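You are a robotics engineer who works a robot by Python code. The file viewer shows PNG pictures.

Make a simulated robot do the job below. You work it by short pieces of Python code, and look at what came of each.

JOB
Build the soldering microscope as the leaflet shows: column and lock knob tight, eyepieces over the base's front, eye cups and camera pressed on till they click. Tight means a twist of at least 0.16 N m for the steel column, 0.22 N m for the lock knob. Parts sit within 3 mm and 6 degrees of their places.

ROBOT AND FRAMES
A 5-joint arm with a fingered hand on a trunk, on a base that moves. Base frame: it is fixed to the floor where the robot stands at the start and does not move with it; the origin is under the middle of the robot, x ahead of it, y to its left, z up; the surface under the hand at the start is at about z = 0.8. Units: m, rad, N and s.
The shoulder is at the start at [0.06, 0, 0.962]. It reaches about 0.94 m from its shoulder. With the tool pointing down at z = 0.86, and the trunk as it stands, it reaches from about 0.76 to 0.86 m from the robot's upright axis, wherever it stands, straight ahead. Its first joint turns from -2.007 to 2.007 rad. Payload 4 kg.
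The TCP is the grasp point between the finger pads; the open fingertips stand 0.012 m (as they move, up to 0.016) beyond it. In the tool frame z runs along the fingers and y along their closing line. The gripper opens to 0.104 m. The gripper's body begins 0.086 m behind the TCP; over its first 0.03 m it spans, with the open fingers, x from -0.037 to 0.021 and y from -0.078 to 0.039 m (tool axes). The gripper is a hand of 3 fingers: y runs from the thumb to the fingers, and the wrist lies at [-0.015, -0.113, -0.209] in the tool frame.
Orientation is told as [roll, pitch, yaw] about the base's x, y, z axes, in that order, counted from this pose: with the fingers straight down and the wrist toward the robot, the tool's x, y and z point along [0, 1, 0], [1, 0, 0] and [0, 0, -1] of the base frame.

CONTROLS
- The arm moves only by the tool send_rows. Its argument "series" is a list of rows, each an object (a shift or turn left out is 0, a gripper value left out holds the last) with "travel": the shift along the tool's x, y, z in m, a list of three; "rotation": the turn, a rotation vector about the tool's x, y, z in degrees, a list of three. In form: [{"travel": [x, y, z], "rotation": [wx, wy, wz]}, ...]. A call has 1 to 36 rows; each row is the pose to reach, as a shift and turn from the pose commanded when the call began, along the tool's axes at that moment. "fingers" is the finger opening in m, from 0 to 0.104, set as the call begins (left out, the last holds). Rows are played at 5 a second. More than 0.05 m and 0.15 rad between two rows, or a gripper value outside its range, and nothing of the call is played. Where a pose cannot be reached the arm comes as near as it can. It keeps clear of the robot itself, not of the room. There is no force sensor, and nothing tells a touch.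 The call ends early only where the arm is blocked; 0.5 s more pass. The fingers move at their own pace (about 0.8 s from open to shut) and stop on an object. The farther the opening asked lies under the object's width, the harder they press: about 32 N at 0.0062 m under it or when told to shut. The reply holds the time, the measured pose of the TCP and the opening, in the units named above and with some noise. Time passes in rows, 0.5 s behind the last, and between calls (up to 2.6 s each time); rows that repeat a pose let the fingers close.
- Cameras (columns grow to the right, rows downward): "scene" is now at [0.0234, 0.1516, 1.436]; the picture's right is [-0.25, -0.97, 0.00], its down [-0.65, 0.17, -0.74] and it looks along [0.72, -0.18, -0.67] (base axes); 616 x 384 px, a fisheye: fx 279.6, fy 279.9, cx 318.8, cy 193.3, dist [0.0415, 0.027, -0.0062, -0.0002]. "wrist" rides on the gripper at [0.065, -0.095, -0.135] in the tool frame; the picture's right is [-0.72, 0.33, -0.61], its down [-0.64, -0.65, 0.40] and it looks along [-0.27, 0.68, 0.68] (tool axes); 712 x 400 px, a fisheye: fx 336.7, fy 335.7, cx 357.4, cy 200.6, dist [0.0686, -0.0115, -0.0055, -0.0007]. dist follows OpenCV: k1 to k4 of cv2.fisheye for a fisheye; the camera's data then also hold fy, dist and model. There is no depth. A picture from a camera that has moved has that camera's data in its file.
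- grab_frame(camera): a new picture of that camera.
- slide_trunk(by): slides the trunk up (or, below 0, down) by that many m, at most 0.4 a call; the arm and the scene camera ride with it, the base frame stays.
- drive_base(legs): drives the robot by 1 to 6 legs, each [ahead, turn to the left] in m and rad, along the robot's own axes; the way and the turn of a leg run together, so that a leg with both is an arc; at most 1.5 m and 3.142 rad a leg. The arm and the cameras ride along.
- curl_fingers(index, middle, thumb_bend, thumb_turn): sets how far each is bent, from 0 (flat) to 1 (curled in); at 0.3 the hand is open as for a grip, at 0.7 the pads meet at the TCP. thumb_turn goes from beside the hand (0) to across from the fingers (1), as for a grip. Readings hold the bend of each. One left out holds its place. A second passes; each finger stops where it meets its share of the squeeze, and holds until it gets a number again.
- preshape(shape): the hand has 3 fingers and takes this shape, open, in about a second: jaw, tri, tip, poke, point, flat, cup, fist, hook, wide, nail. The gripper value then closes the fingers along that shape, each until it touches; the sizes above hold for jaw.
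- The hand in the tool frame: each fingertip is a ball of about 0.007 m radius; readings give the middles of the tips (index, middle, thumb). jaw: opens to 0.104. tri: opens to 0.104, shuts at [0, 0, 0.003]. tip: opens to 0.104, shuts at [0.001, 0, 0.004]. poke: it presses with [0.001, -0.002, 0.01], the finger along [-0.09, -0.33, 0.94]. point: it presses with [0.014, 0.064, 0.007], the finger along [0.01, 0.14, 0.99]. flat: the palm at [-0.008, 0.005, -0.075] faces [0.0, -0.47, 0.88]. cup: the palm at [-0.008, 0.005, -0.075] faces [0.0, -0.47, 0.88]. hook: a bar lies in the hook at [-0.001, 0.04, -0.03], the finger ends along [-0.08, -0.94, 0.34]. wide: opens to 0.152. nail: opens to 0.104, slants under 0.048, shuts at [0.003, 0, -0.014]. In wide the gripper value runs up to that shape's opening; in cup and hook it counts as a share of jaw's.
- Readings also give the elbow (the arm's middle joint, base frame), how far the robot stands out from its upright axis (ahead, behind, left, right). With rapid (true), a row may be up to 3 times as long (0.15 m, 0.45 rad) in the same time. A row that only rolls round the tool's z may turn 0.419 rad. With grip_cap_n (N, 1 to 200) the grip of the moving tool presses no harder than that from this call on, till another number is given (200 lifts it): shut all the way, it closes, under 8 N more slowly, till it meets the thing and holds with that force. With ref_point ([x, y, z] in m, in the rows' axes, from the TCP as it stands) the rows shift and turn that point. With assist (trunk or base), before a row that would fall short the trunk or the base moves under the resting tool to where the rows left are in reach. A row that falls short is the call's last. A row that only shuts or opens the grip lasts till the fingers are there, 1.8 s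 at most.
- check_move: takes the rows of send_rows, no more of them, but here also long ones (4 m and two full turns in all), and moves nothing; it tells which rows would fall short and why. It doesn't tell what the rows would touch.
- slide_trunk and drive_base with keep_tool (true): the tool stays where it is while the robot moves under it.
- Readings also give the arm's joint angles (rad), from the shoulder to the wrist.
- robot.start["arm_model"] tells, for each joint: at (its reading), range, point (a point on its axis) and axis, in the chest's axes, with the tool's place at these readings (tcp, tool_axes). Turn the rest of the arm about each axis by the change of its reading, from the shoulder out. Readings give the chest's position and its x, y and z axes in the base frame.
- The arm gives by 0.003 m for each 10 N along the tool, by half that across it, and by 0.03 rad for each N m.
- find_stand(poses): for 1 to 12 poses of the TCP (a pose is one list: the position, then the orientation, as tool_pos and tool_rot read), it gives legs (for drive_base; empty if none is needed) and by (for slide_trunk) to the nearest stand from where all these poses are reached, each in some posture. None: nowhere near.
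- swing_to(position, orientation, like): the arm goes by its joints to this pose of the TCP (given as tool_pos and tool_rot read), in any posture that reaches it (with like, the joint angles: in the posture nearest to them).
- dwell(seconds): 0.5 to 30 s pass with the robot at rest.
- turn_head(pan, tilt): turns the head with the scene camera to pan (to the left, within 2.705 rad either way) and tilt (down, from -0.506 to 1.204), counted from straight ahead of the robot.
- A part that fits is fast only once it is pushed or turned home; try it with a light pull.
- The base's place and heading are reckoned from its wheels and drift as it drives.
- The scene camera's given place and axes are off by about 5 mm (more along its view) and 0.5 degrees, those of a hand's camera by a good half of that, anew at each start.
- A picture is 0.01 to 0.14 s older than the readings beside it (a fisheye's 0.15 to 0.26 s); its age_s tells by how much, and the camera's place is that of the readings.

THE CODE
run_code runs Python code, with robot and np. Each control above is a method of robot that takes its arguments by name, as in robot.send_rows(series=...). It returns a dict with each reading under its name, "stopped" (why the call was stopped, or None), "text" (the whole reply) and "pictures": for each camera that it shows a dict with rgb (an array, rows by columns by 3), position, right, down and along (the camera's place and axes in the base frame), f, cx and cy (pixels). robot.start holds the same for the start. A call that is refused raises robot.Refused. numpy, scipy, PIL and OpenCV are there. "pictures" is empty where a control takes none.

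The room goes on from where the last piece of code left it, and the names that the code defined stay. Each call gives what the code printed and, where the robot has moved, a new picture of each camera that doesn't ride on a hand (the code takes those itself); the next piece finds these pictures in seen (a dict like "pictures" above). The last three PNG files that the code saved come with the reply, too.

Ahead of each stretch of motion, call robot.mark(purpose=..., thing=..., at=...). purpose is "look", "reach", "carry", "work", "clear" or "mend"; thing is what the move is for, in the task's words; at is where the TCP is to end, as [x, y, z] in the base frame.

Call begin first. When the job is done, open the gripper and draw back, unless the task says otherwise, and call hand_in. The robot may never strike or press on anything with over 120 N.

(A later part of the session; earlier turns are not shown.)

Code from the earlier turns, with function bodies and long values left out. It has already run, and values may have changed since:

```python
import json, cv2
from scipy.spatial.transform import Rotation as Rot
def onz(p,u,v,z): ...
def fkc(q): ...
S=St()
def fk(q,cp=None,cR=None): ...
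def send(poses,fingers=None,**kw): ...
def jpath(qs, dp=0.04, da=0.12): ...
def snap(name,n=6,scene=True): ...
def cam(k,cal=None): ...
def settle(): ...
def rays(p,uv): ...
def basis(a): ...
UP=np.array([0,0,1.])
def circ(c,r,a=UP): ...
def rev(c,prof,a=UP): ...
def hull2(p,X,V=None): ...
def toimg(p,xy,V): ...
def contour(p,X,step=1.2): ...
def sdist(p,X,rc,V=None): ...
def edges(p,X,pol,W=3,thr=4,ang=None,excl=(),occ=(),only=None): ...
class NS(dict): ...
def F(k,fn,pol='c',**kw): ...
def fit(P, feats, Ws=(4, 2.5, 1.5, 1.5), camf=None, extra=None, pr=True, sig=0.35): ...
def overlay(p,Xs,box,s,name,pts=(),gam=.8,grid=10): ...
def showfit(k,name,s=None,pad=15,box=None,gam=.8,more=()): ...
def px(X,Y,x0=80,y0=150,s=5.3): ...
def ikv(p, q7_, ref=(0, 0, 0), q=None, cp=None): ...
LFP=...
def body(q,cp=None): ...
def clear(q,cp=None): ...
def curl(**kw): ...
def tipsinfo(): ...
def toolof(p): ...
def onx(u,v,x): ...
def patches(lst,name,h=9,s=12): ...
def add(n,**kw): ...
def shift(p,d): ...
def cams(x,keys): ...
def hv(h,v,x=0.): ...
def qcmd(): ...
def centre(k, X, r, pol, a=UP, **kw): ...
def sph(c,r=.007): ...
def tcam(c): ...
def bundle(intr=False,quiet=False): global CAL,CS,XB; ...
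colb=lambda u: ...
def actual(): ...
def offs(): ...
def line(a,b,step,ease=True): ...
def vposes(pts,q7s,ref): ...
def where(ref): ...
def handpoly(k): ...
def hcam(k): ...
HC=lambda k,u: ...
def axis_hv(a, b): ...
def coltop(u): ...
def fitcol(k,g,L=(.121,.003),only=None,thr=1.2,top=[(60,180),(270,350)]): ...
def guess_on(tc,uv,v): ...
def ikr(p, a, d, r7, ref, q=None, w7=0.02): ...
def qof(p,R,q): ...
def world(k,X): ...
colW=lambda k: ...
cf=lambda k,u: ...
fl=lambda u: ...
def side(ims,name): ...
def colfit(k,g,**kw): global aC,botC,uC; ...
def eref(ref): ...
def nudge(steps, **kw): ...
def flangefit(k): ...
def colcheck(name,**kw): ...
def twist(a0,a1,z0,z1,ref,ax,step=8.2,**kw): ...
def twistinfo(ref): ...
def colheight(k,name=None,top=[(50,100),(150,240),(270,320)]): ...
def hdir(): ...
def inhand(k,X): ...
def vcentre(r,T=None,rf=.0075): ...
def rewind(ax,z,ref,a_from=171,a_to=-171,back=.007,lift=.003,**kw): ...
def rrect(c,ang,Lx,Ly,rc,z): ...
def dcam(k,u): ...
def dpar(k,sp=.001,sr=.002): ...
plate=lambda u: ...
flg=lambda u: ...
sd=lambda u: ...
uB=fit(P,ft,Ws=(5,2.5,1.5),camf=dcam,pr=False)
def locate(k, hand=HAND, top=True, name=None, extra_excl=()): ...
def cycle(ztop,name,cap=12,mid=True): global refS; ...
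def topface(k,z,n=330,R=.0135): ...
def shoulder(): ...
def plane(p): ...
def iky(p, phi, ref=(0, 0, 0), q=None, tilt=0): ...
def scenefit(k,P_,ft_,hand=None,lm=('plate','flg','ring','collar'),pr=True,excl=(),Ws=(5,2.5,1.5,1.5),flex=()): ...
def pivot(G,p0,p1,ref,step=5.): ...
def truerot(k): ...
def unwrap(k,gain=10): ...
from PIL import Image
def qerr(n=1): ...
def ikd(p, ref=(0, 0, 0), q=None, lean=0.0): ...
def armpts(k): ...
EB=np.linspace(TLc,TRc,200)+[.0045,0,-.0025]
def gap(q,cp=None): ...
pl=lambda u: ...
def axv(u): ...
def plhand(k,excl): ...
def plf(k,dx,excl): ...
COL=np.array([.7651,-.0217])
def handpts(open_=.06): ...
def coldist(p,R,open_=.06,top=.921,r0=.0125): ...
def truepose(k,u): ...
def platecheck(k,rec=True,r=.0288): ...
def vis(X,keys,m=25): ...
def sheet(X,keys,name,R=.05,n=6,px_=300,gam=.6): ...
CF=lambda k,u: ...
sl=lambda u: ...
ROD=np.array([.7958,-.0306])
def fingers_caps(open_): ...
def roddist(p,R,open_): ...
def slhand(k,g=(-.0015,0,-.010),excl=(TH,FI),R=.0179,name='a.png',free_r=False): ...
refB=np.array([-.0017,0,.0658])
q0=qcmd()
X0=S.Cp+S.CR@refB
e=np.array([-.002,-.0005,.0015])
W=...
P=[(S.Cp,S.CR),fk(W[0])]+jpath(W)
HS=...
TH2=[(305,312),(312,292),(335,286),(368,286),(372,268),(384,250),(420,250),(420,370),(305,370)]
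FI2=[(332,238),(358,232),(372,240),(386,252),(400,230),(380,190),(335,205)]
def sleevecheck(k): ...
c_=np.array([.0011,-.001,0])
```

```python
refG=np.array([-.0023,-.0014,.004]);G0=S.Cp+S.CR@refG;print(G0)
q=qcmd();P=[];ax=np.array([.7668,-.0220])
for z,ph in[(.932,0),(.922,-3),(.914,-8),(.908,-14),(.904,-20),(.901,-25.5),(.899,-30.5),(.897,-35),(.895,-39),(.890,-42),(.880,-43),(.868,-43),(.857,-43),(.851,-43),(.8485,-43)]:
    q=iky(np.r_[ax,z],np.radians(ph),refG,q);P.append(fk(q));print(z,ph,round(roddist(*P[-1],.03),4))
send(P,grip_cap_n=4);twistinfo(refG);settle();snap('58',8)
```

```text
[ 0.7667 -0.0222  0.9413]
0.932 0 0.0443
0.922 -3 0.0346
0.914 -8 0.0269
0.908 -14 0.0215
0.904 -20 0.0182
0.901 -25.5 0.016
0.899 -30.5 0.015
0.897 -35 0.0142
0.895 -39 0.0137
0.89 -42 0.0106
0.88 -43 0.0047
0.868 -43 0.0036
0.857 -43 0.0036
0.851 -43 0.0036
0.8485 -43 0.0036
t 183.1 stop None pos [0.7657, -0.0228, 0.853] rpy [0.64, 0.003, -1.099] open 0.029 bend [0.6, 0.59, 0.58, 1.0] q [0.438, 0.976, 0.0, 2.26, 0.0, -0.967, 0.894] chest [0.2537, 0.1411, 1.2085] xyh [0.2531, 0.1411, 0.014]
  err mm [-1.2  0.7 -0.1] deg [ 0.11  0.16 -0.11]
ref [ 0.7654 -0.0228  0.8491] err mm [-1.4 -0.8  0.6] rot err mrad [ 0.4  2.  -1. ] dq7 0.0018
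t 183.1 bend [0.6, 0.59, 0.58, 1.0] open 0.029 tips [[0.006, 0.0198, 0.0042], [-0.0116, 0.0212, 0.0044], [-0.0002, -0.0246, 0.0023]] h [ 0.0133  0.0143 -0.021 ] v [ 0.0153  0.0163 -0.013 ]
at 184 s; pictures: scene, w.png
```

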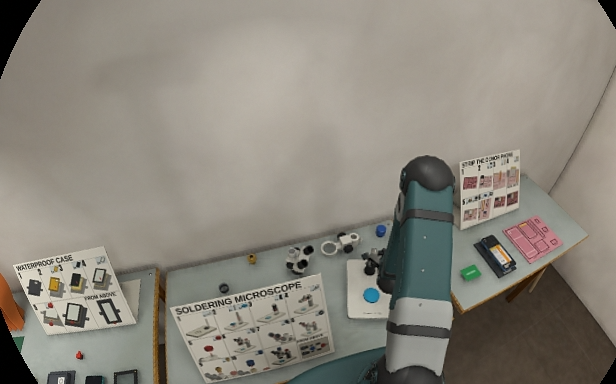

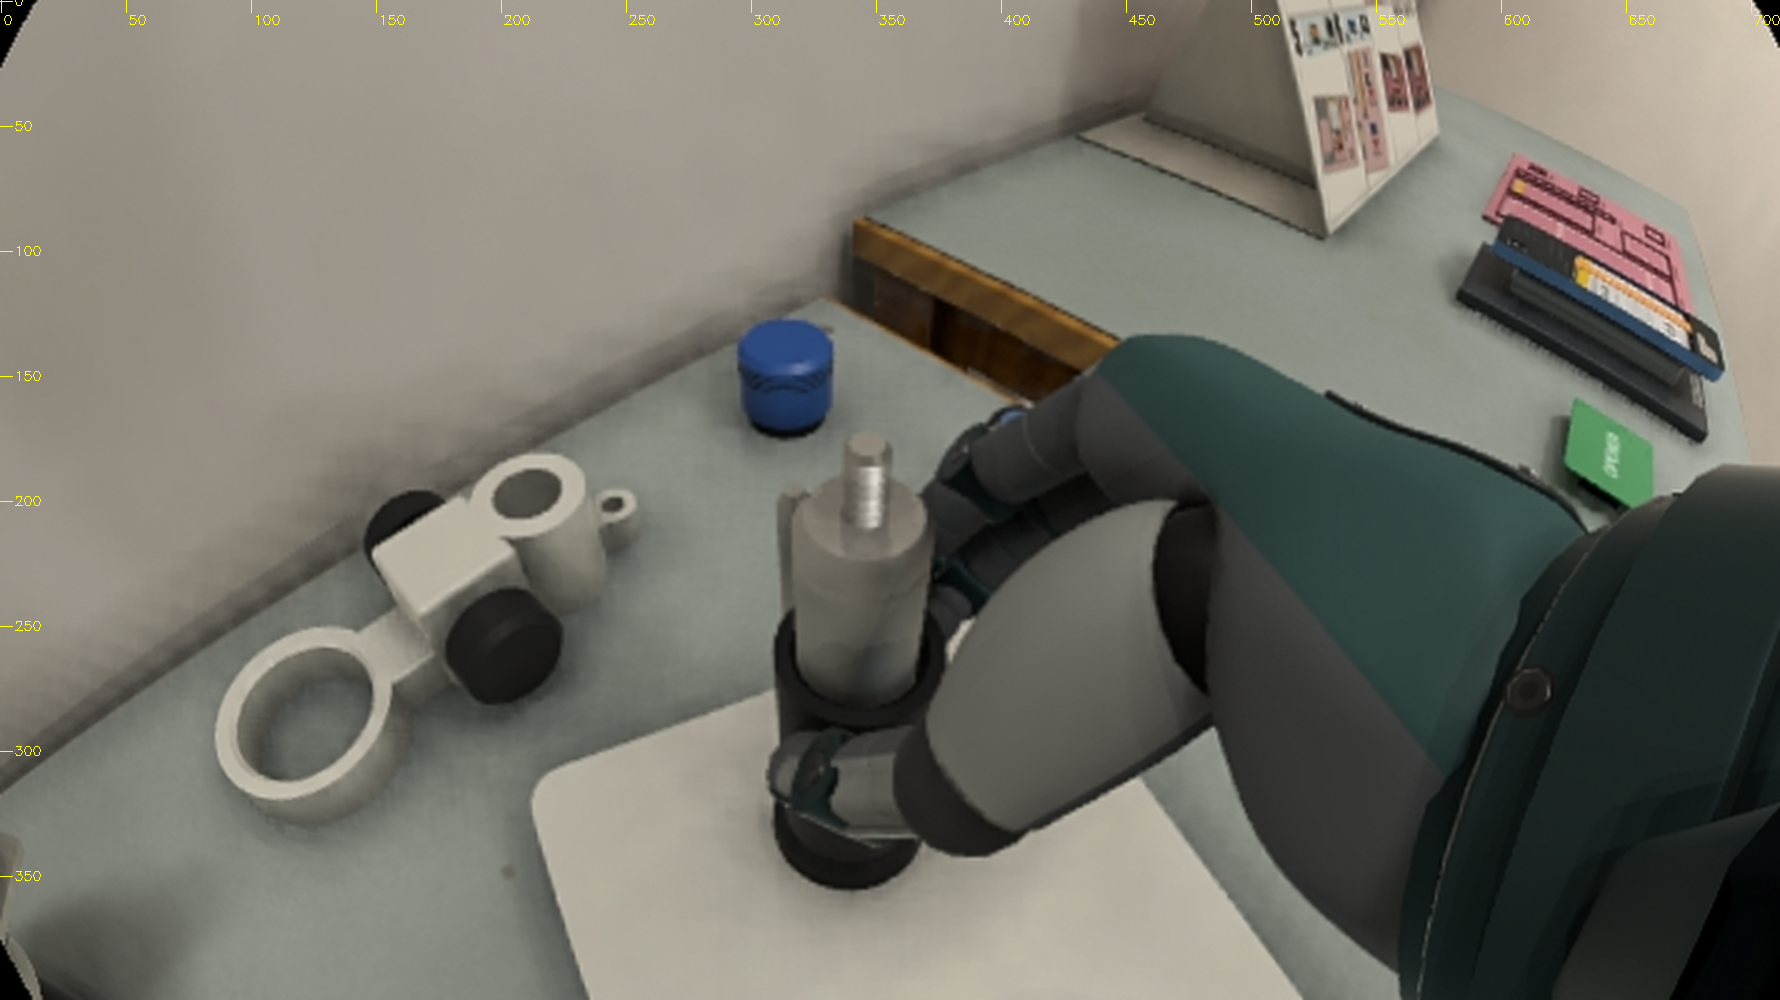

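```python
k='w58';H58=[(305,360),(305,170),(375,170),(400,160),(440,128),(712,128),(712,400),(470,400),(445,315),(385,345),(366,340),(340,340),(312,325)]
u0=scenefit(k,{},[],hand=H58,lm=('plate','ring','collar'));c58=dcam(k,u0)
u=fit(dict(z=(.863,.004),zt=(.905,.003),zs=(.921,.003)),[F(k,lambda u:circ([uB.x,uB.y,u.z],.0179),'d',ang=(170,230),thr=3),F(k,lambda u:circ([uB.x,uB.y,u.z],.0179),'d',ang=(-30,20),thr=3),F(k,lambda u:rev([uB.x,uB.y,u.zt],[(0,.0106),(-.002,.0125),(-.03,.0125)]),'c',ang=[(200,250),(290,340)],thr=1.5),F(k,lambda u:circ([uB.x,uB.y,u.zs],.0035),'c',ang=(220,320),thr=1.5)],camf=lambda k,u:c58)
showfit(k,'a.png',9,12)
sheet([.912,.04,.785],['w1','w2','w12','w13','w17','w19','w22','w24','w25','w26','w27','w28','w29','w31','w33','w41','w42','w44','w50','w56','w58'],'b.png',.105,5,370,.9)
```

```text
w58x=0.0001(0.2)  w58y=0.0001(0.3)  w58z=0.0001(0.4)  w58a=0.0005(1.1)  w58b=-0.0008(1.4)  w58c=0.0005(0.6)
  fit: w58:174/0.12 w58:148/0.06 w58:61/0.07
z=0.8636(0.3)  zt=0.9043(0.1)  zs=0.9204(0.1)
  fit: w58:15/0.37 w58:5/1.23 w58:32/0.56 w58:13/0.12
at 184 s; pictures: a.png, b.png
```

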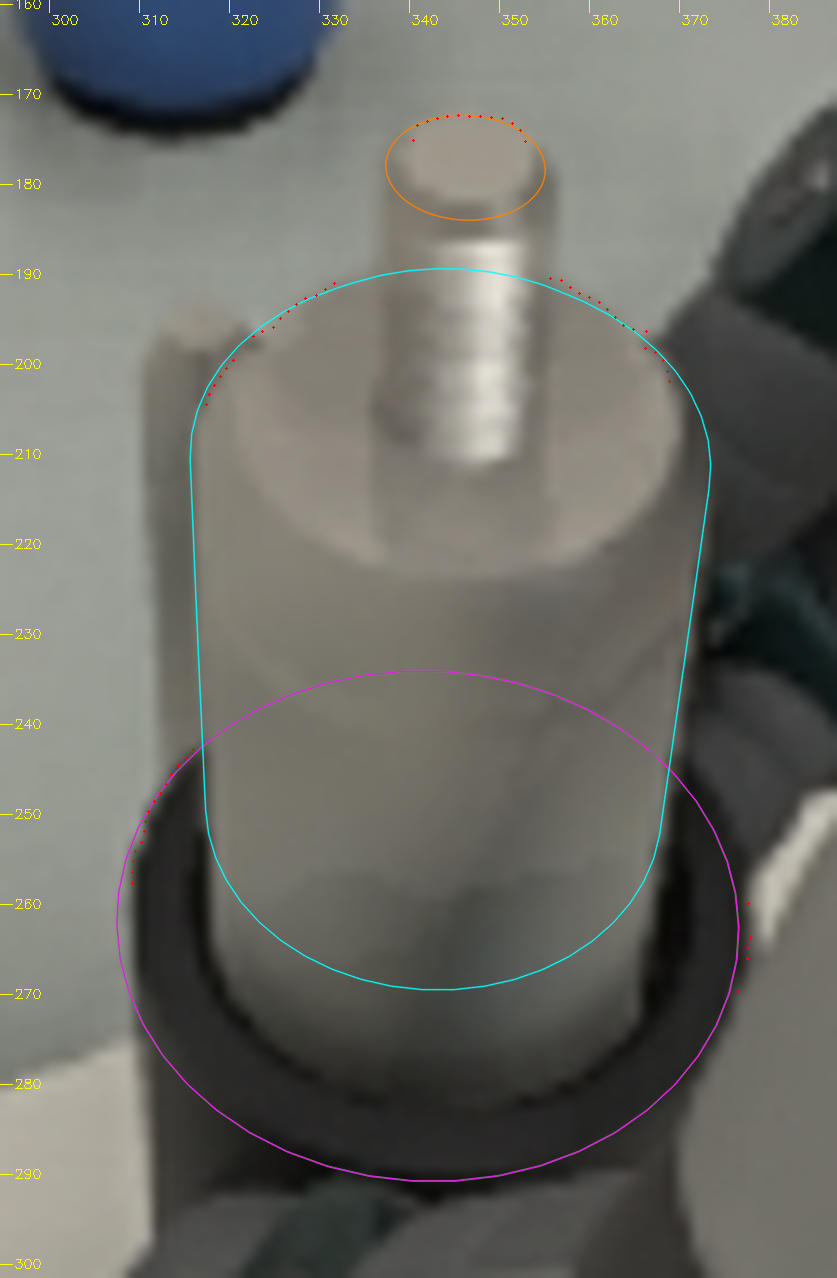

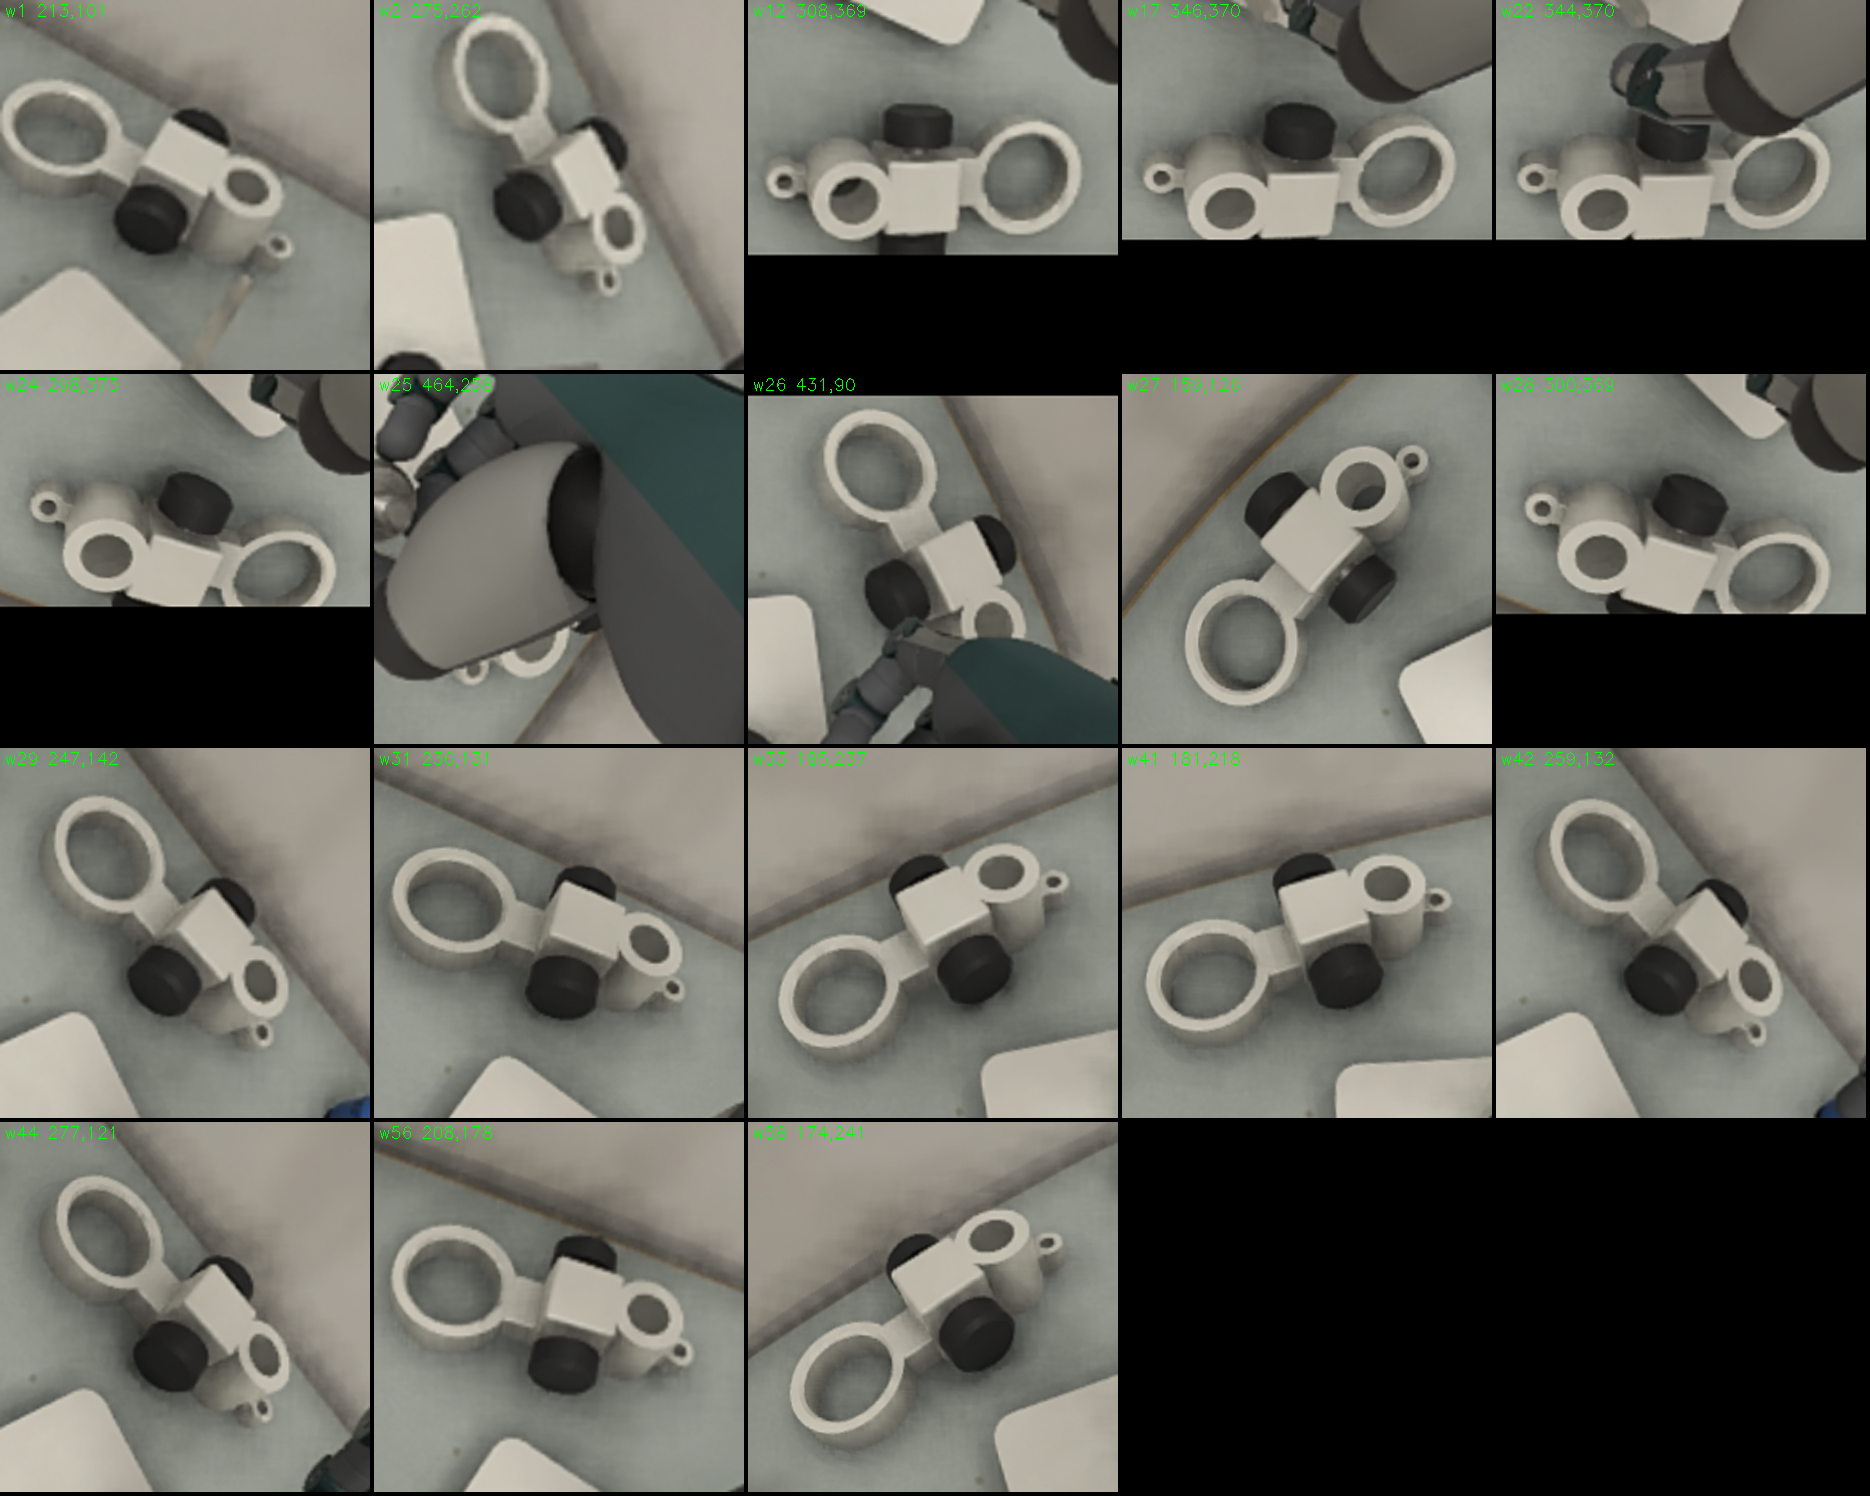

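```python
def Rz(a): return Rot.from_euler('z',a).as_matrix()
def box(x0,x1,y0,y1,z0,z1): return np.array([[x,y,z] for x in(x0,x1) for y in(y0,y1) for z in(z0,z1)],float)
def faW(u,X): return np.array([u.fx,u.fy,u.fz])+np.asarray(X)@(Rot.from_rotvec([u.get('fa',0),u.get('fb',0),0]).as_matrix()@Rz(u.fyaw)).T
EY=np.array([0,1.,0])
FAP=dict(ring=lambda u:circ([u.Lr,0,u.hr],u.Ro),ringi=lambda u:circ([u.Lr,0,u.hr],u.Ri),col=lambda u:circ([0,0,u.hc],u.Rc),bore=lambda u:circ([0,0,u.hc],u.Rb),
 blk=lambda u:rrect(np.array([(u.b0+u.b1)/2,0]),0,u.b1-u.b0,2*u.bw,.001,u.hb),kL=lambda u:rev([u.ku,0,u.kz],[(u.k0,u.kr),(u.k1-.0015,u.kr),(u.k1,u.kr-.0015)],EY),kR=lambda u:rev([u.ku,0,u.kz],[(-u.k0,u.kr),(-u.k1+.0015,u.kr),(-u.k1,u.kr-.0015)],EY),
 lug=lambda u:circ([-u.Ll,0,u.hl],u.Rl),lugi=lambda u:circ([-u.Ll,0,u.hl],u.rl),blkB=lambda u:box(u.b0,u.b1,-u.bw,u.bw,0,u.hb),colB=lambda u:rev([0,0,0],[(0,u.Rc),(u.hc,u.Rc)]),neck=lambda u:box(u.b1-.002,u.Lr-u.Ro+.004,-.0125,.0125,0,.019))
fa=lambda n:(lambda u:faW(u,FAP[n](u)))
def fafeats(k,excl=(),parts=('ring','ringi','col','bore','blk','kL','kR','lug','lugi')):
    D=dict(ring=F(k,fa('ring'),'b',thr=10,excl=excl,occ=[fa('blkB'),fa('neck')]),ringi=F(k,fa('ringi'),'d',thr=8,excl=excl,occ=[fa('blkB')]),col=F(k,fa('col'),'b',thr=10,excl=excl,occ=[fa('blk')]),bore=F(k,fa('bore'),'d',thr=8,excl=excl),
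      blk=F(k,fa('blk'),'b',thr=10,excl=excl,occ=[fa('col')]),kL=F(k,fa('kL'),'d',thr=10,excl=excl,occ=[fa('blk'),fa('col')]),kR=F(k,fa('kR'),'d',thr=10,excl=excl,occ=[fa('blkB'),fa('colB')]),lug=F(k,fa('lug'),'b',thr=8,excl=excl,occ=[fa('colB')],W=2),lugi=F(k,fa('lugi'),'d',thr=6,excl=excl,occ=[fa('colB')],W=2))
    return [D[n] for n in parts]
PFA=dict(fx=(.9174,.002),fy=(-.0057,.002),fz=(.760,0),fyaw=(np.radians(96.1),.02),Lr=(.105,.002),hr=(.0208,.002),Ro=(.0341,.001),Ri=(.0268,.002),hc=(.046,.002),Rc=(.0205,.002),Rb=(.0127,.001),b0=(.019,.003),b1=(.054,.003),bw=(.018,.003),hb=(.046,.003),ku=(.037,.003),kz=(.023,.003),kr=(.017,.003),k0=(.022,.003),k1=(.038,.003),Ll=(.033,.002),hl=(.017,.003),Rl=(.008,.002),rl=(.004,.001))
C_={'w58':c58,'w12':dcam('w12',uB),'w27':cam('w27'),'w56':dcam('w56',scenefit('w56',{},[],hand=HS,pr=False))}
uFA=fit(PFA,sum([fafeats(k) for k in C_],[]),camf=lambda k,u:C_[k],Ws=(4,2,1.5))
Image.fromarray(np.vstack([cv2.resize(showfit(k,None,8,8),None,fx=1,fy=1)[:900,:1300] if 0 else np.pad(im,((0,0),(0,1500-im.shape[1]),(0,0))) for k in('w58','w12') for im in[showfit(k,None,7.5,8)]])).save('a.png')
```

```text
fx=0.9161(0.1)  fy=-0.0055(0.1)  fyaw=1.6714(0.9)  Lr=0.1046(0.1)  hr=0.0199(0.1)  Ro=0.0340(0.0)  Ri=0.0264(0.0)  hc=0.0471(0.1)  Rc=0.0209(0.1)  Rb=0.0125(0.1)  b0=0.0170(0.2)  b1=0.0550(0.1)  bw=0.0197(0.1)  hb=0.0457(0.1)  ku=0.0368(0.1)  kz=0.0249(0.1)  kr=0.0185(0.1)  k0=0.0256(0.1)  k1=0.0417(0.1)  Ll=0.0317(0.1)  hl=0.0185(0.2)  Rl=0.0090(0.1)  rl=0.0043(0.1)
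  fit: w58:120/1.08 w58:128/0.17 w58:82/0.14 w58:61/0.10 w58:95/0.13 w58:115/0.09 w58:44/0.16 w58:32/0.19 w58:20/0.08 w12:100/0.57 w12:93/0.24 w12:64/0.68 w12:52/0.67 w12:75/0.34 w12:71/0.22 w12:10/0.22 w12:29/0.50 w12:18/0.80 w27:155/0.08 w27:138/0.62 w27:93/0.35 w27:76/0.28 w27:117/0.33 w27:97/0.66 w27:57/0.13 w27:37/0.16 w27:24/0.13 w56:114/0.78 w56:105/0.17 w56:62/0.28 w56:50/0.34 w56:79/0.31 w56:81/0.22 w56:40/0.27 w56:23/0.26 w56:15/0.37
at 184 s; pictures: a.png
```

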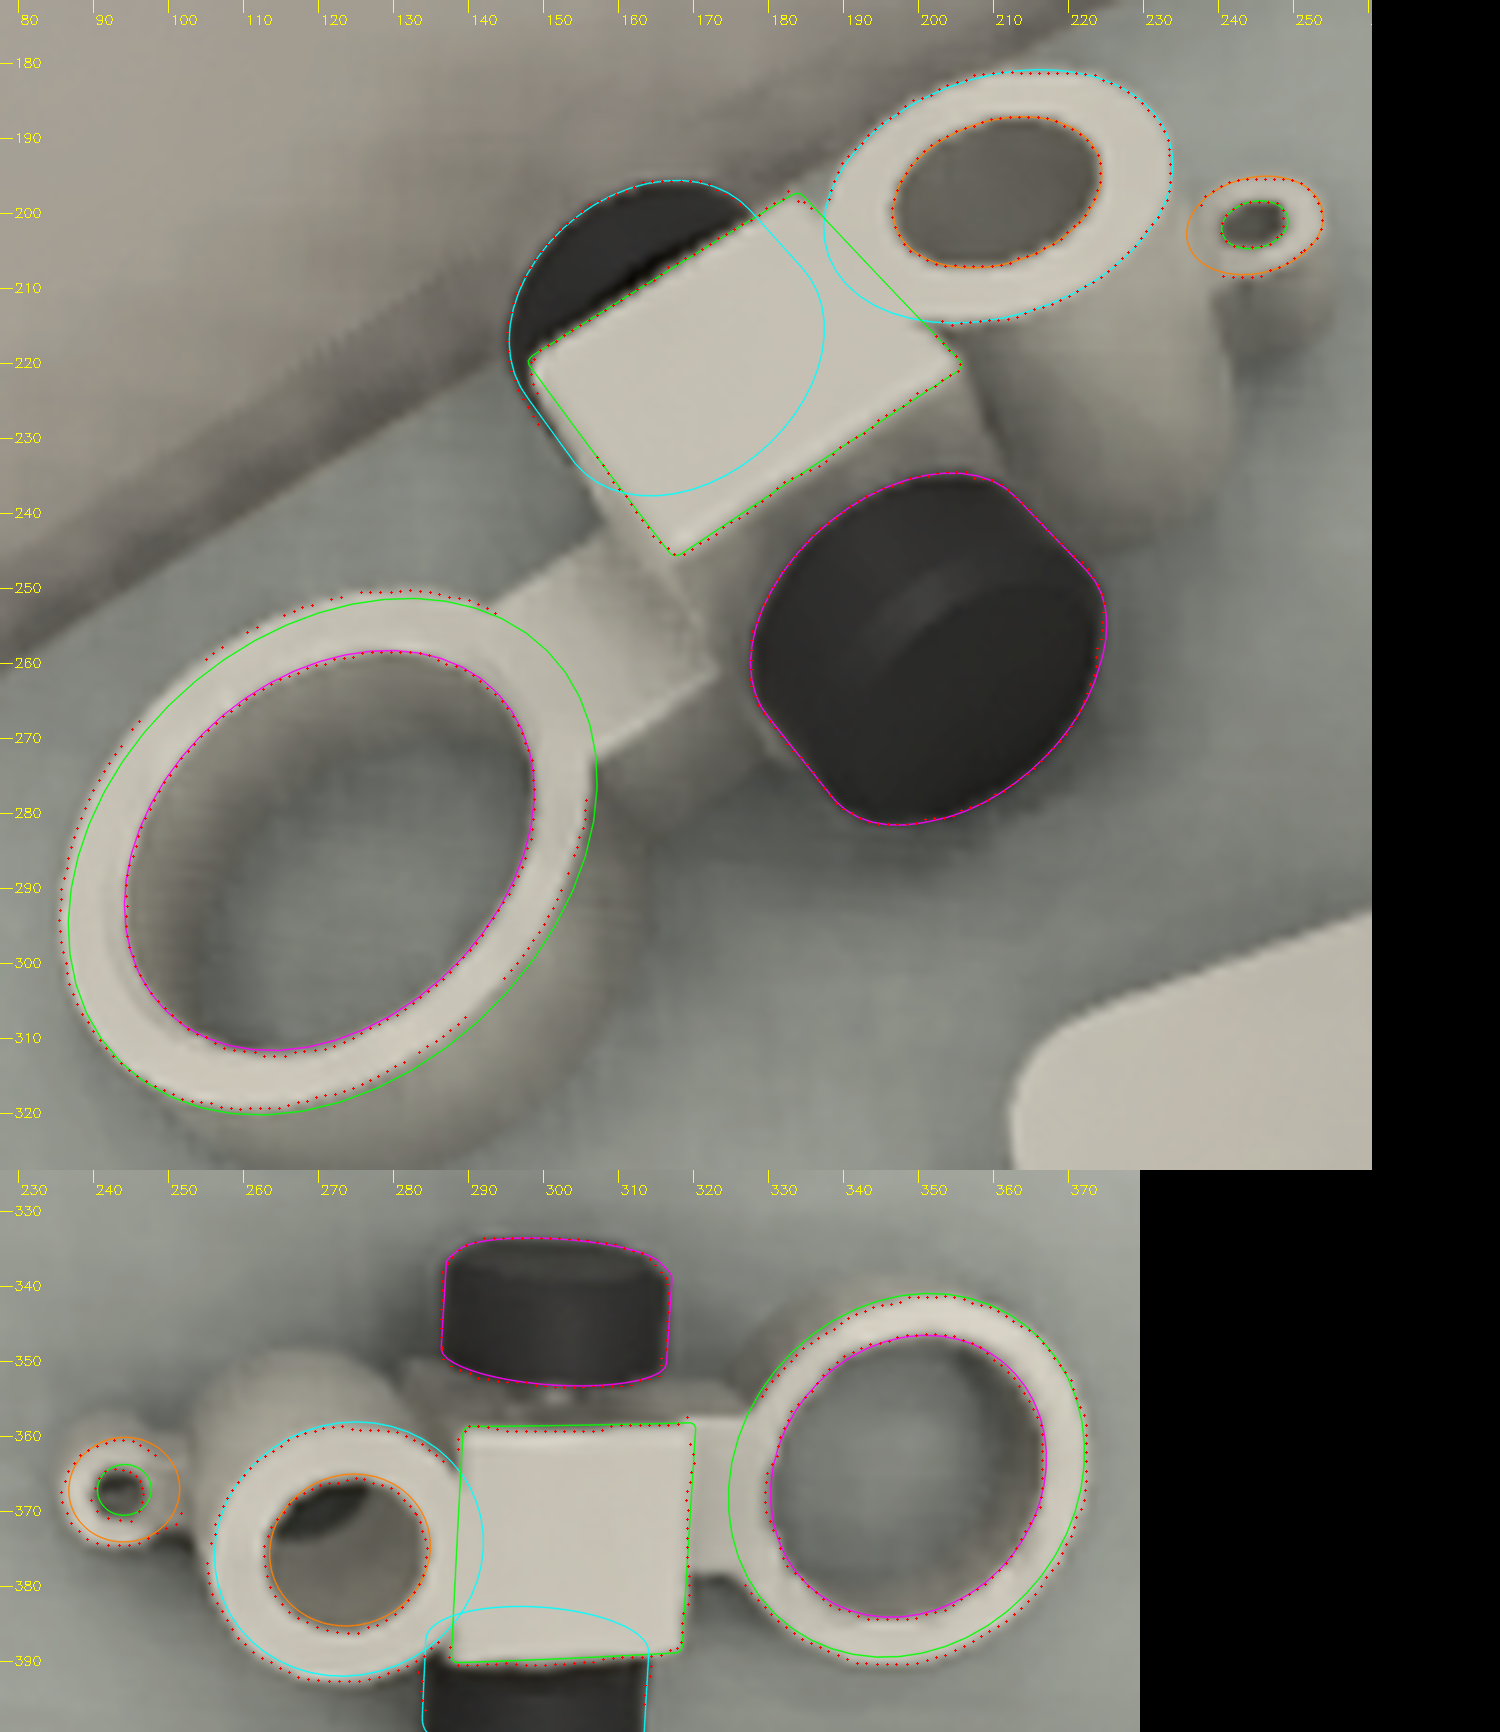

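```python
print('leaflet foot corner',onz(cam('w50'),24.5,129.5,.762),onz(cam('w50'),0,121,.762),onz(cam('w50'),0,178,.762))
sheet([.845,.225,.82],['w1','w2','w5','w12','w13','w25','w26','w27','w56','w57','w41','s56','s54'],'b.png',.09,5,370,.8)
tt=np.linspace(0,2*np.pi,12,endpoint=False)
SUP=np.vstack([np.c_[.018*np.cos(tt),.018*np.sin(tt)],np.c_[.105+.03*np.cos(tt),.03*np.sin(tt)],[[.017,.0195],[.017,-.0195],[.055,.0195],[.055,-.0195],[.07,.013],[.07,-.013],[-.032,.006],[-.032,-.006]]])
def press(uc):
    A=np.c_[np.ones(len(SUP)),SUP[:,0]];c=np.linalg.solve(A.T@A,[1,uc]);return np.maximum(A@c,0)
def drag(path,yaw,uc=.04):
    from scipy.optimize import minimize_scalar
    w=press(uc);out=[yaw]
    for a,b in zip(path[:-1],path[1:]):
        r=(SUP-[.105,0])@Rz(yaw)[:2,:2].T;v=b-a
        f=lambda o:(w*np.hypot(v[0]-o*r[:,1],v[1]+o*r[:,0])).sum()
        yaw+=minimize_scalar(f,bounds=(-.2,.2),method='bounded',options=dict(xatol=1e-6)).x;out.append(yaw)
    return np.array(out)
from scipy.interpolate import CubicSpline
def smooth(pts,ds=.002):
    pts=np.array(pts,float);s=np.r_[0,np.cumsum(np.linalg.norm(np.diff(pts,axis=0),axis=1))];return CubicSpline(s,pts,bc_type='natural')(np.linspace(0,s[-1],int(s[-1]/ds)+1))
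def outline(rc,yaw):
    t=np.linspace(0,2*np.pi,40);c=lambda u,r:np.c_[u+r*np.cos(t),r*np.sin(t)]
    L=[c(.105,.034),c(0,.021),c(-.032,.009),np.array([[.018,.042],[.055,.042],[.055,-.042],[.018,-.042],[.018,.042]])]
    return [rc+(x-[.105,0])@Rz(yaw)[:2,:2].T for x in L]
def topview(polys,name):
    im=np.full((1100,1100,3),255,np.uint8);T=lambda X:np.c_[(0.32-X[:,1])*2400,(1.02-X[:,0])*2400].astype(np.int32)
    t=np.linspace(0,2*np.pi,40);B=cv2.convexHull(T(plate(uB)[:,:2]));cv2.polylines(im,[B],True,(0,0,0),2)
    cv2.polylines(im,[T(np.c_[.847+.03*np.cos(t),.236+.03*np.sin(t)]),T(np.array([[1-.066*.02,-.2],[1-.066*.54,.32]]))],True,(0,0,0),2)
    for X,c in polys: cv2.polylines(im,[T(X)],False,c,1,cv2.LINE_AA)
    Image.fromarray(im).save(name)
R0=np.array([.906,.0987]);Y0=np.radians(96)
path=smooth([R0,[.875,.128],[.83,.148],[.785,.146],[.755,.128],[.742,.112]])
for uc in(.03,.04,.05): print(uc,np.degrees(drag(path,Y0,uc))[::12].round(0),np.degrees(drag(path,Y0,uc))[-1])
ys=drag(path,Y0);topview([(path,(255,0,0))]+[(o,(0,int(i*2),255-int(2*i))) for i in list(range(0,len(path),16))+[len(path)-1] for o in outline(path[i],ys[i])],'a.png')
```

```text
leaflet foot corner [0.6969 0.2002 0.762 ] [0.6957 0.2178 0.762 ] [0.6651 0.1983 0.762 ]
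0.03 [ 96. 103. 111. 119. 127. 137. 147. 158. 170.] 170.1848658841994
0.04 [ 96. 103. 111. 119. 127. 137. 147. 159. 170.] 170.400855600823
0.05 [ 96. 103. 111. 119. 128. 137. 148. 159. 171.] 170.69619339209723
at 184 s; pictures: b.png, a.png
```

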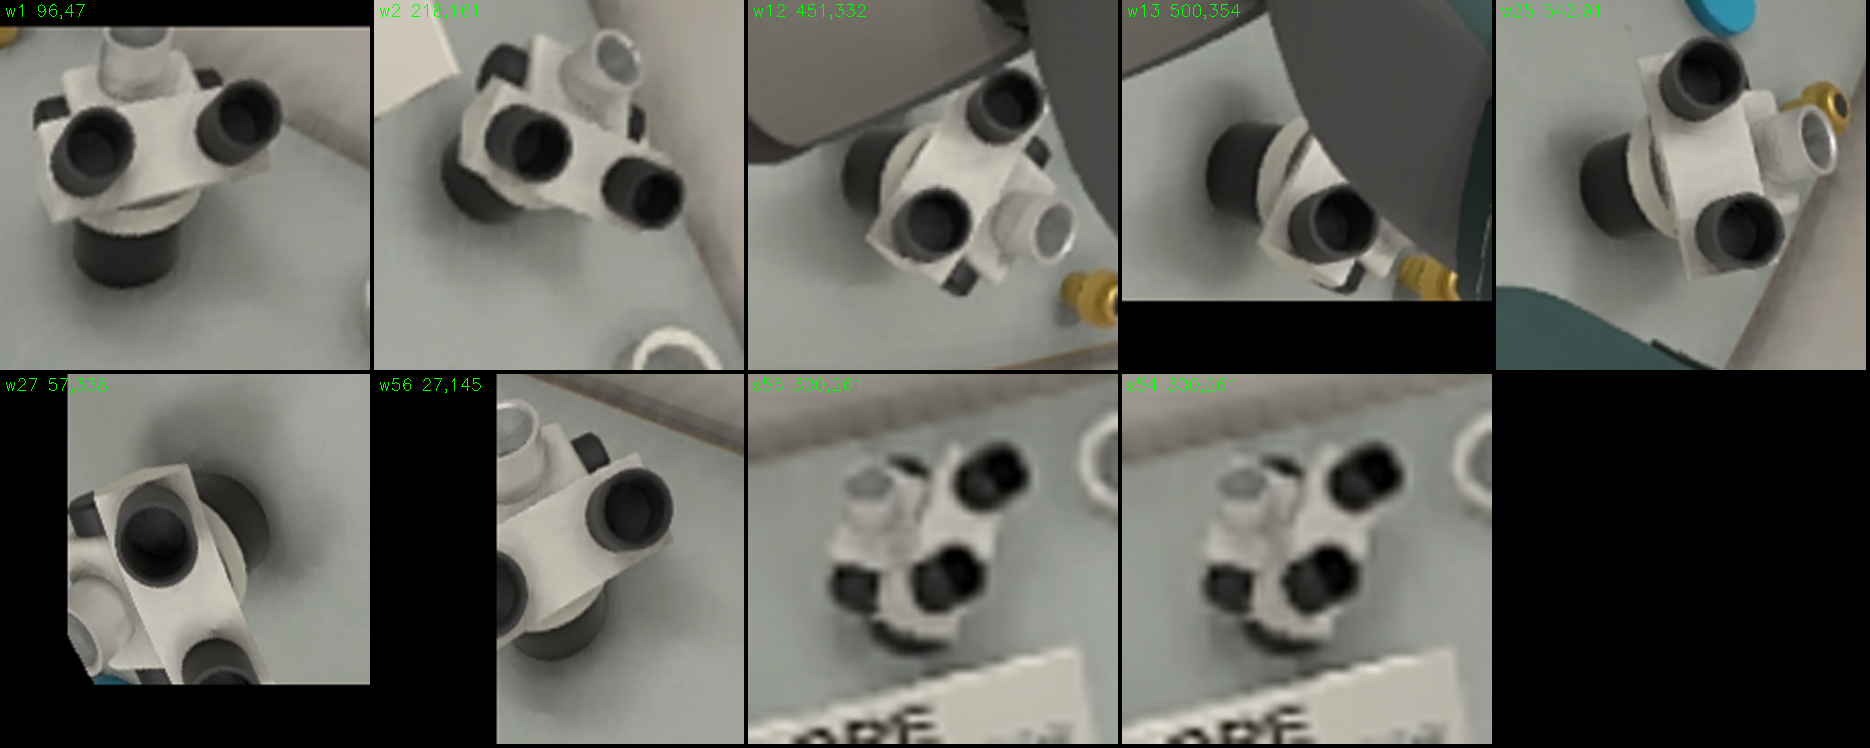

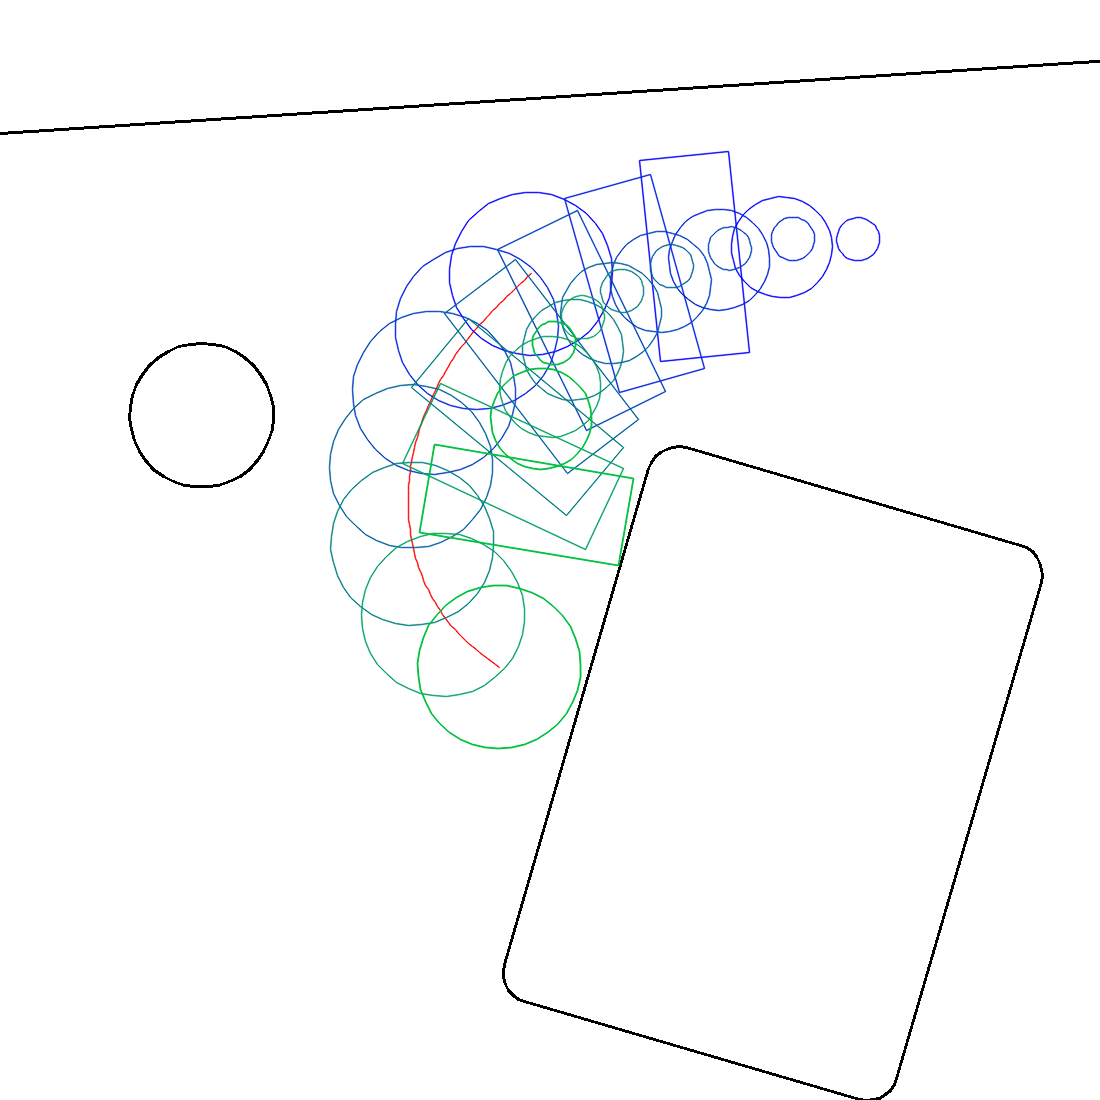

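```python
from scipy.spatial import cKDTree
def cylpts(c,r,s0,s1,a=UP,d=.003):
    u_,v_,a=basis(np.array(a,float)/np.linalg.norm(a));t=np.linspace(0,2*np.pi,max(8,int(2*np.pi*r/d)),endpoint=False);ring=np.outer(np.cos(t),u_)+np.outer(np.sin(t),v_)
    X=[np.array(c)+a*s+r*ring for s in np.linspace(s0,s1,max(2,int(abs(s1-s0)/d)+1))]+[np.array(c)+a*s+rr*ring for s in(s0,s1) for rr in np.arange(0,r,d)]
    return np.vstack(X)
def boxpts(x0,x1,y0,y1,z0,z1,d=.003):
    g=[np.linspace(a,b,max(2,int((b-a)/d)+1)) for a,b in((x0,x1),(y0,y1),(z0,z1))];G=np.stack(np.meshgrid(*g,indexing='ij'),-1);m=np.zeros(G.shape[:3],bool);m[[0,-1]]=m[:,[0,-1]]=m[:,:,[0,-1]]=True;return G[m]
tube=lambda c,r0,r1,z0,z1:(lambda X:X[np.linalg.norm(X[:,:2]-np.array(c)[:2],axis=1)>=r0-1e-6])(np.vstack([cylpts(c,r1,z0,z1),cylpts(c,r0,z0,z1)]))
FApts=dict(collar=cylpts([0,0,0],.021,0,.046),block=boxpts(.017,.055,-.0195,.0195,0,.046),knobs=np.vstack([cylpts([.037,0,.024],.0185,.0256,.0417,EY),cylpts([.037,0,.024],.0185,-.0417,-.0256,EY)]),ring=np.vstack([tube([.105,0,0],.026,.034,0,.021),boxpts(.055,.074,-.013,.013,0,.02)]),lug=cylpts([-.032,0,0],.009,0,.018))
def place(D,p,yaw): return {k:np.array(p)+v@Rz(yaw).T for k,v in D.items()}
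OB=dict(column=np.vstack([cylpts(np.r_[COL,0],.0125,.787,.905),cylpts(np.r_[COL,0],.004,.905,.921)]),sleeve=cylpts(np.r_[COL,0],.018,.787,.8625),rod=cylpts(np.r_[ROD,0],.004,.779,.88),head=cylpts([.838,.222,0],.058,.76,.885),camera=cylpts([.936,-.137,0],.018,.76,.797),leaflet=np.vstack([LFP,EB]))
OB.update(place(FApts,[.9168,-.0056,.76],1.674))
def handmodel(o):
    y=o/2+.007;L=[]
    def cap(n,a,b,r,m=6): L.extend((n,x,r) for x in np.linspace(a,b,m))
    for n,x in(('index',.006),('middle',-.011)):
        k1=(x,y+.005+.06*(.059-y),-.018);k2=(x,.55*y+.031,-.042);cap(n,(x,y,.004),k1,.0072);cap(n,k1,k2,.0088);cap(n,k2,(x,.03,-.08),.0095)
    cap('thumb',(0,-y,.003),(0,-y-.003,-.018),.008);cap('thumb',(0,-y-.003,-.018),(0,-.6*y-.022,-.045),.0095);cap('thumb',(0,-.55*y-.022,-.052),(0,-.04,-.085),.017)
    cap('palm',(-.008,.012,-.095),(-.008,-.05,-.115),.029);cap('wrist',(-.012,-.04,-.12),(-.015,-.113,-.209),.04);cap('cam',(.065,-.095,-.135),(.065,-.095,-.135),.024,1);cap('cam',(.06,-.095,-.14),(.0,-.085,-.16),.015)
    return [l[0] for l in L],np.array([l[1] for l in L]),np.array([l[2] for l in L])
TREES={}
def room(p,R,o,skip=(),q=None,top=3,ob=None):
    N,X,r=handmodel(o);X=p+X@R.T;N=list(N)
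    if q is not None:
        pts=[S.cp+S.cR@x for x in fkc(q)[2]];X=np.vstack([X,np.linspace(pts[3],pts[2],14)]);r=np.r_[r,np.linspace(.041,.058,14)];N+=['fore']*14
    out=[]
    for k,v in (ob or OB).items():
        if k in skip: continue
        if id(v) not in TREES: TREES[id(v)]=(cKDTree(v),v)
        d=TREES[id(v)][0].query(X)[0]-r;i=d.argmin();out.append((d[i],k,N[i]))
    d=(1-.066*(X[:,1]+.22))-X[:,0]-r;i=d.argmin();out.append((d[i],'wall',N[i]));d=X[:,2]-r-.76;i=d.argmin();out.append((d[i],'bench',N[i]))
    return ' | '.join('%s-%s %.1f'%(k,n,1e3*d) for d,k,n in sorted(out)[:top])
def checkpath(P,o,skip=(),top=3,ob=None):
    q=qcmd()
    for p,R in P: q=qof(p,R,q);print(p.round(3),room(p,R,o,skip,q,top,ob))
GC=np.array([.9168,-.0056,.793]);refC=np.array([-.002,0,.004])
for ph in(4,8,12,16):
    q=iky(GC,np.radians(ph),refC,qcmd());print(ph,room(*fk(q),.056,('collar',),q,5));print('   ',room(*fk(q),.038,('collar',),q,3))
```

```text
4 knobs-thumb 1.0 | block-thumb 6.7 | wall-index 8.0 | lug-middle 22.5 | bench-index 25.3
    block-thumb 1.4 | knobs-thumb 3.4 | wall-index 12.9
8 knobs-thumb 3.3 | wall-index 7.7 | block-thumb 8.4 | lug-middle 24.4 | bench-index 24.9
    block-thumb 2.6 | knobs-thumb 4.9 | wall-index 12.6
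12 knobs-thumb 5.3 | wall-index 7.9 | block-thumb 10.1 | bench-index 24.5 | lug-middle 26.4
    block-thumb 3.8 | knobs-thumb 6.4 | wall-index 12.9
16 knobs-index 6.6 | wall-index 8.7 | block-thumb 11.5 | bench-index 24.1 | lug-middle 28.4
    block-thumb 5.0 | knobs-index 6.0 | wall-index 13.7
at 184 s; pictures: none, as the robot has not moved
```

```python
for k,c,pts in(('w56',C_['w56'],[(1,60),(100,100),(300,171),(355,193)]),('w58',c58,[(2,315),(100,244),(250,157),(326,120)])):
    for u_,v_ in pts:
        X=onz(c,u_,v_,.76);print(k,X.round(3),'wall model',round(1-.066*(X[1]+.22),3))
q0=qcmd();e=np.array([-.0022,.0005,.0012]);axc=np.array([.7668,-.0220])
W=[q0,iky(np.r_[axc,.885],np.radians(-43),refG,q0),iky(np.r_[axc,.915],np.radians(-33),refG,q0),iky([.775,-.021,.945],np.radians(-20),refG,q0),iky([.83,-.014,.935],np.radians(-4),refC,q0,-.05),iky([.895,-.007,.875],np.radians(7),refC,q0,-.1),iky(GC-e+[-.001,0,.03],np.radians(10),refC,q0,-.04)]
P=jpath(W);checkpath(P,.054)
```

```text
w56 [0.963 0.364 0.76 ] wall model 0.961
w56 [0.97  0.206 0.76 ] wall model 0.972
w56 [ 1.    -0.086  0.76 ] wall model 0.991
w56 [ 1.006 -0.19   0.76 ] wall model 0.998
w58 [0.973 0.242 0.76 ] wall model 0.969
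w58 [0.987 0.109 0.76 ] wall model 0.978
w58 [ 1.    -0.087  0.76 ] wall model 0.991
w58 [ 1.006 -0.211  0.76 ] wall model 0.999
[ 0.765 -0.023  0.872] sleeve-thumb 8.5 | rod-index 10.1 | column-thumb 12.6
[ 0.773 -0.026  0.905] column-thumb 6.8 | rod-index 23.9 | sleeve-thumb 32.8
[ 0.772 -0.025  0.913] column-thumb 8.4 | rod-middle 28.7 | sleeve-middle 40.7
[ 0.768 -0.023  0.919] column-thumb 13.6 | rod-middle 31.8 | sleeve-middle 44.5
[ 0.768 -0.022  0.93 ] column-thumb 20.9 | rod-middle 39.9 | sleeve-middle 54.9
[ 0.771 -0.021  0.942] column-thumb 24.5 | rod-middle 51.0 | sleeve-middle 68.4
[ 0.778 -0.021  0.95 ] column-thumb 26.1 | rod-middle 58.0 | sleeve-thumb 76.6
[ 0.789 -0.019  0.949] column-thumb 22.9 | rod-middle 59.1 | sleeve-thumb 75.3
[ 0.804 -0.016  0.945] column-thumb 20.9 | rod-middle 61.3 | sleeve-thumb 71.1
[ 0.824 -0.013  0.94 ] column-thumb 26.8 | rod-thumb 54.0 | sleeve-thumb 67.4
[ 0.848 -0.01   0.93 ] column-thumb 38.9 | rod-thumb 47.3 | sleeve-thumb 64.6
[ 0.873 -0.007  0.906] rod-thumb 45.6 | column-thumb 54.4 | wall-index 56.8
[ 0.896 -0.005  0.877] wall-index 33.2 | rod-thumb 58.3 | collar-index 62.4
[ 0.913 -0.004  0.843] wall-index 15.2 | collar-thumb 28.3 | block-thumb 29.7
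[ 0.918 -0.004  0.825] wall-index 8.9 | collar-thumb 11.2 | block-thumb 14.0
at 184 s; pictures: none, as the robot has not moved
```

```python
robot.mark(purpose='clear',thing='sleeve',at=P[1][0].tolist())
send([(S.Cp+[0,0,.0005],S.CR)],fingers=.054)
robot.mark(purpose='reach',thing='focus arm',at=(GC+[0,0,.004]).tolist())
send(P);settle();snap('59',10);twistinfo(refC)
```

```text
Traceback (most recent call last):
  File "code113", line 3, in <module>
    send([(S.Cp+[0,0,.0005],S.CR)],fingers=.054)
    ~~~~^^^^^^^^^^^^^^^^^^^^^^^^^^^^^^^^^^^^^^^^
  File "code5", line 28, in send
    r=robot.send_rows(series=rows,**kw);upd(r);S.Cp,S.CR=poses[-1]
                                        ~~~^^^
  File "code5", line 5, in upd
    S.r=r;S.p=np.array(r['tool_pos']);S.R=rpy2R(r['tool_rot']);S.q=np.array(r['joint angles'])
                                          ~~~~~^^^^^^^^^^^^^^^
  File "code3", line 11, in rpy2R
    def rpy2R(r): return Rot.from_euler('xyz',r).as_matrix()@R0
                         ~~~~~~~~~~~~~~~~~~~~~~~~~~~~~~~~~~~^~~
ValueError: matmul: Input operand 1 has a mismatch in its core dimension 0, with gufunc signature (n?,k),(k,m?)->(n?,m?) (size 2 is different from 3)
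at 185 s; pictures: scene
```

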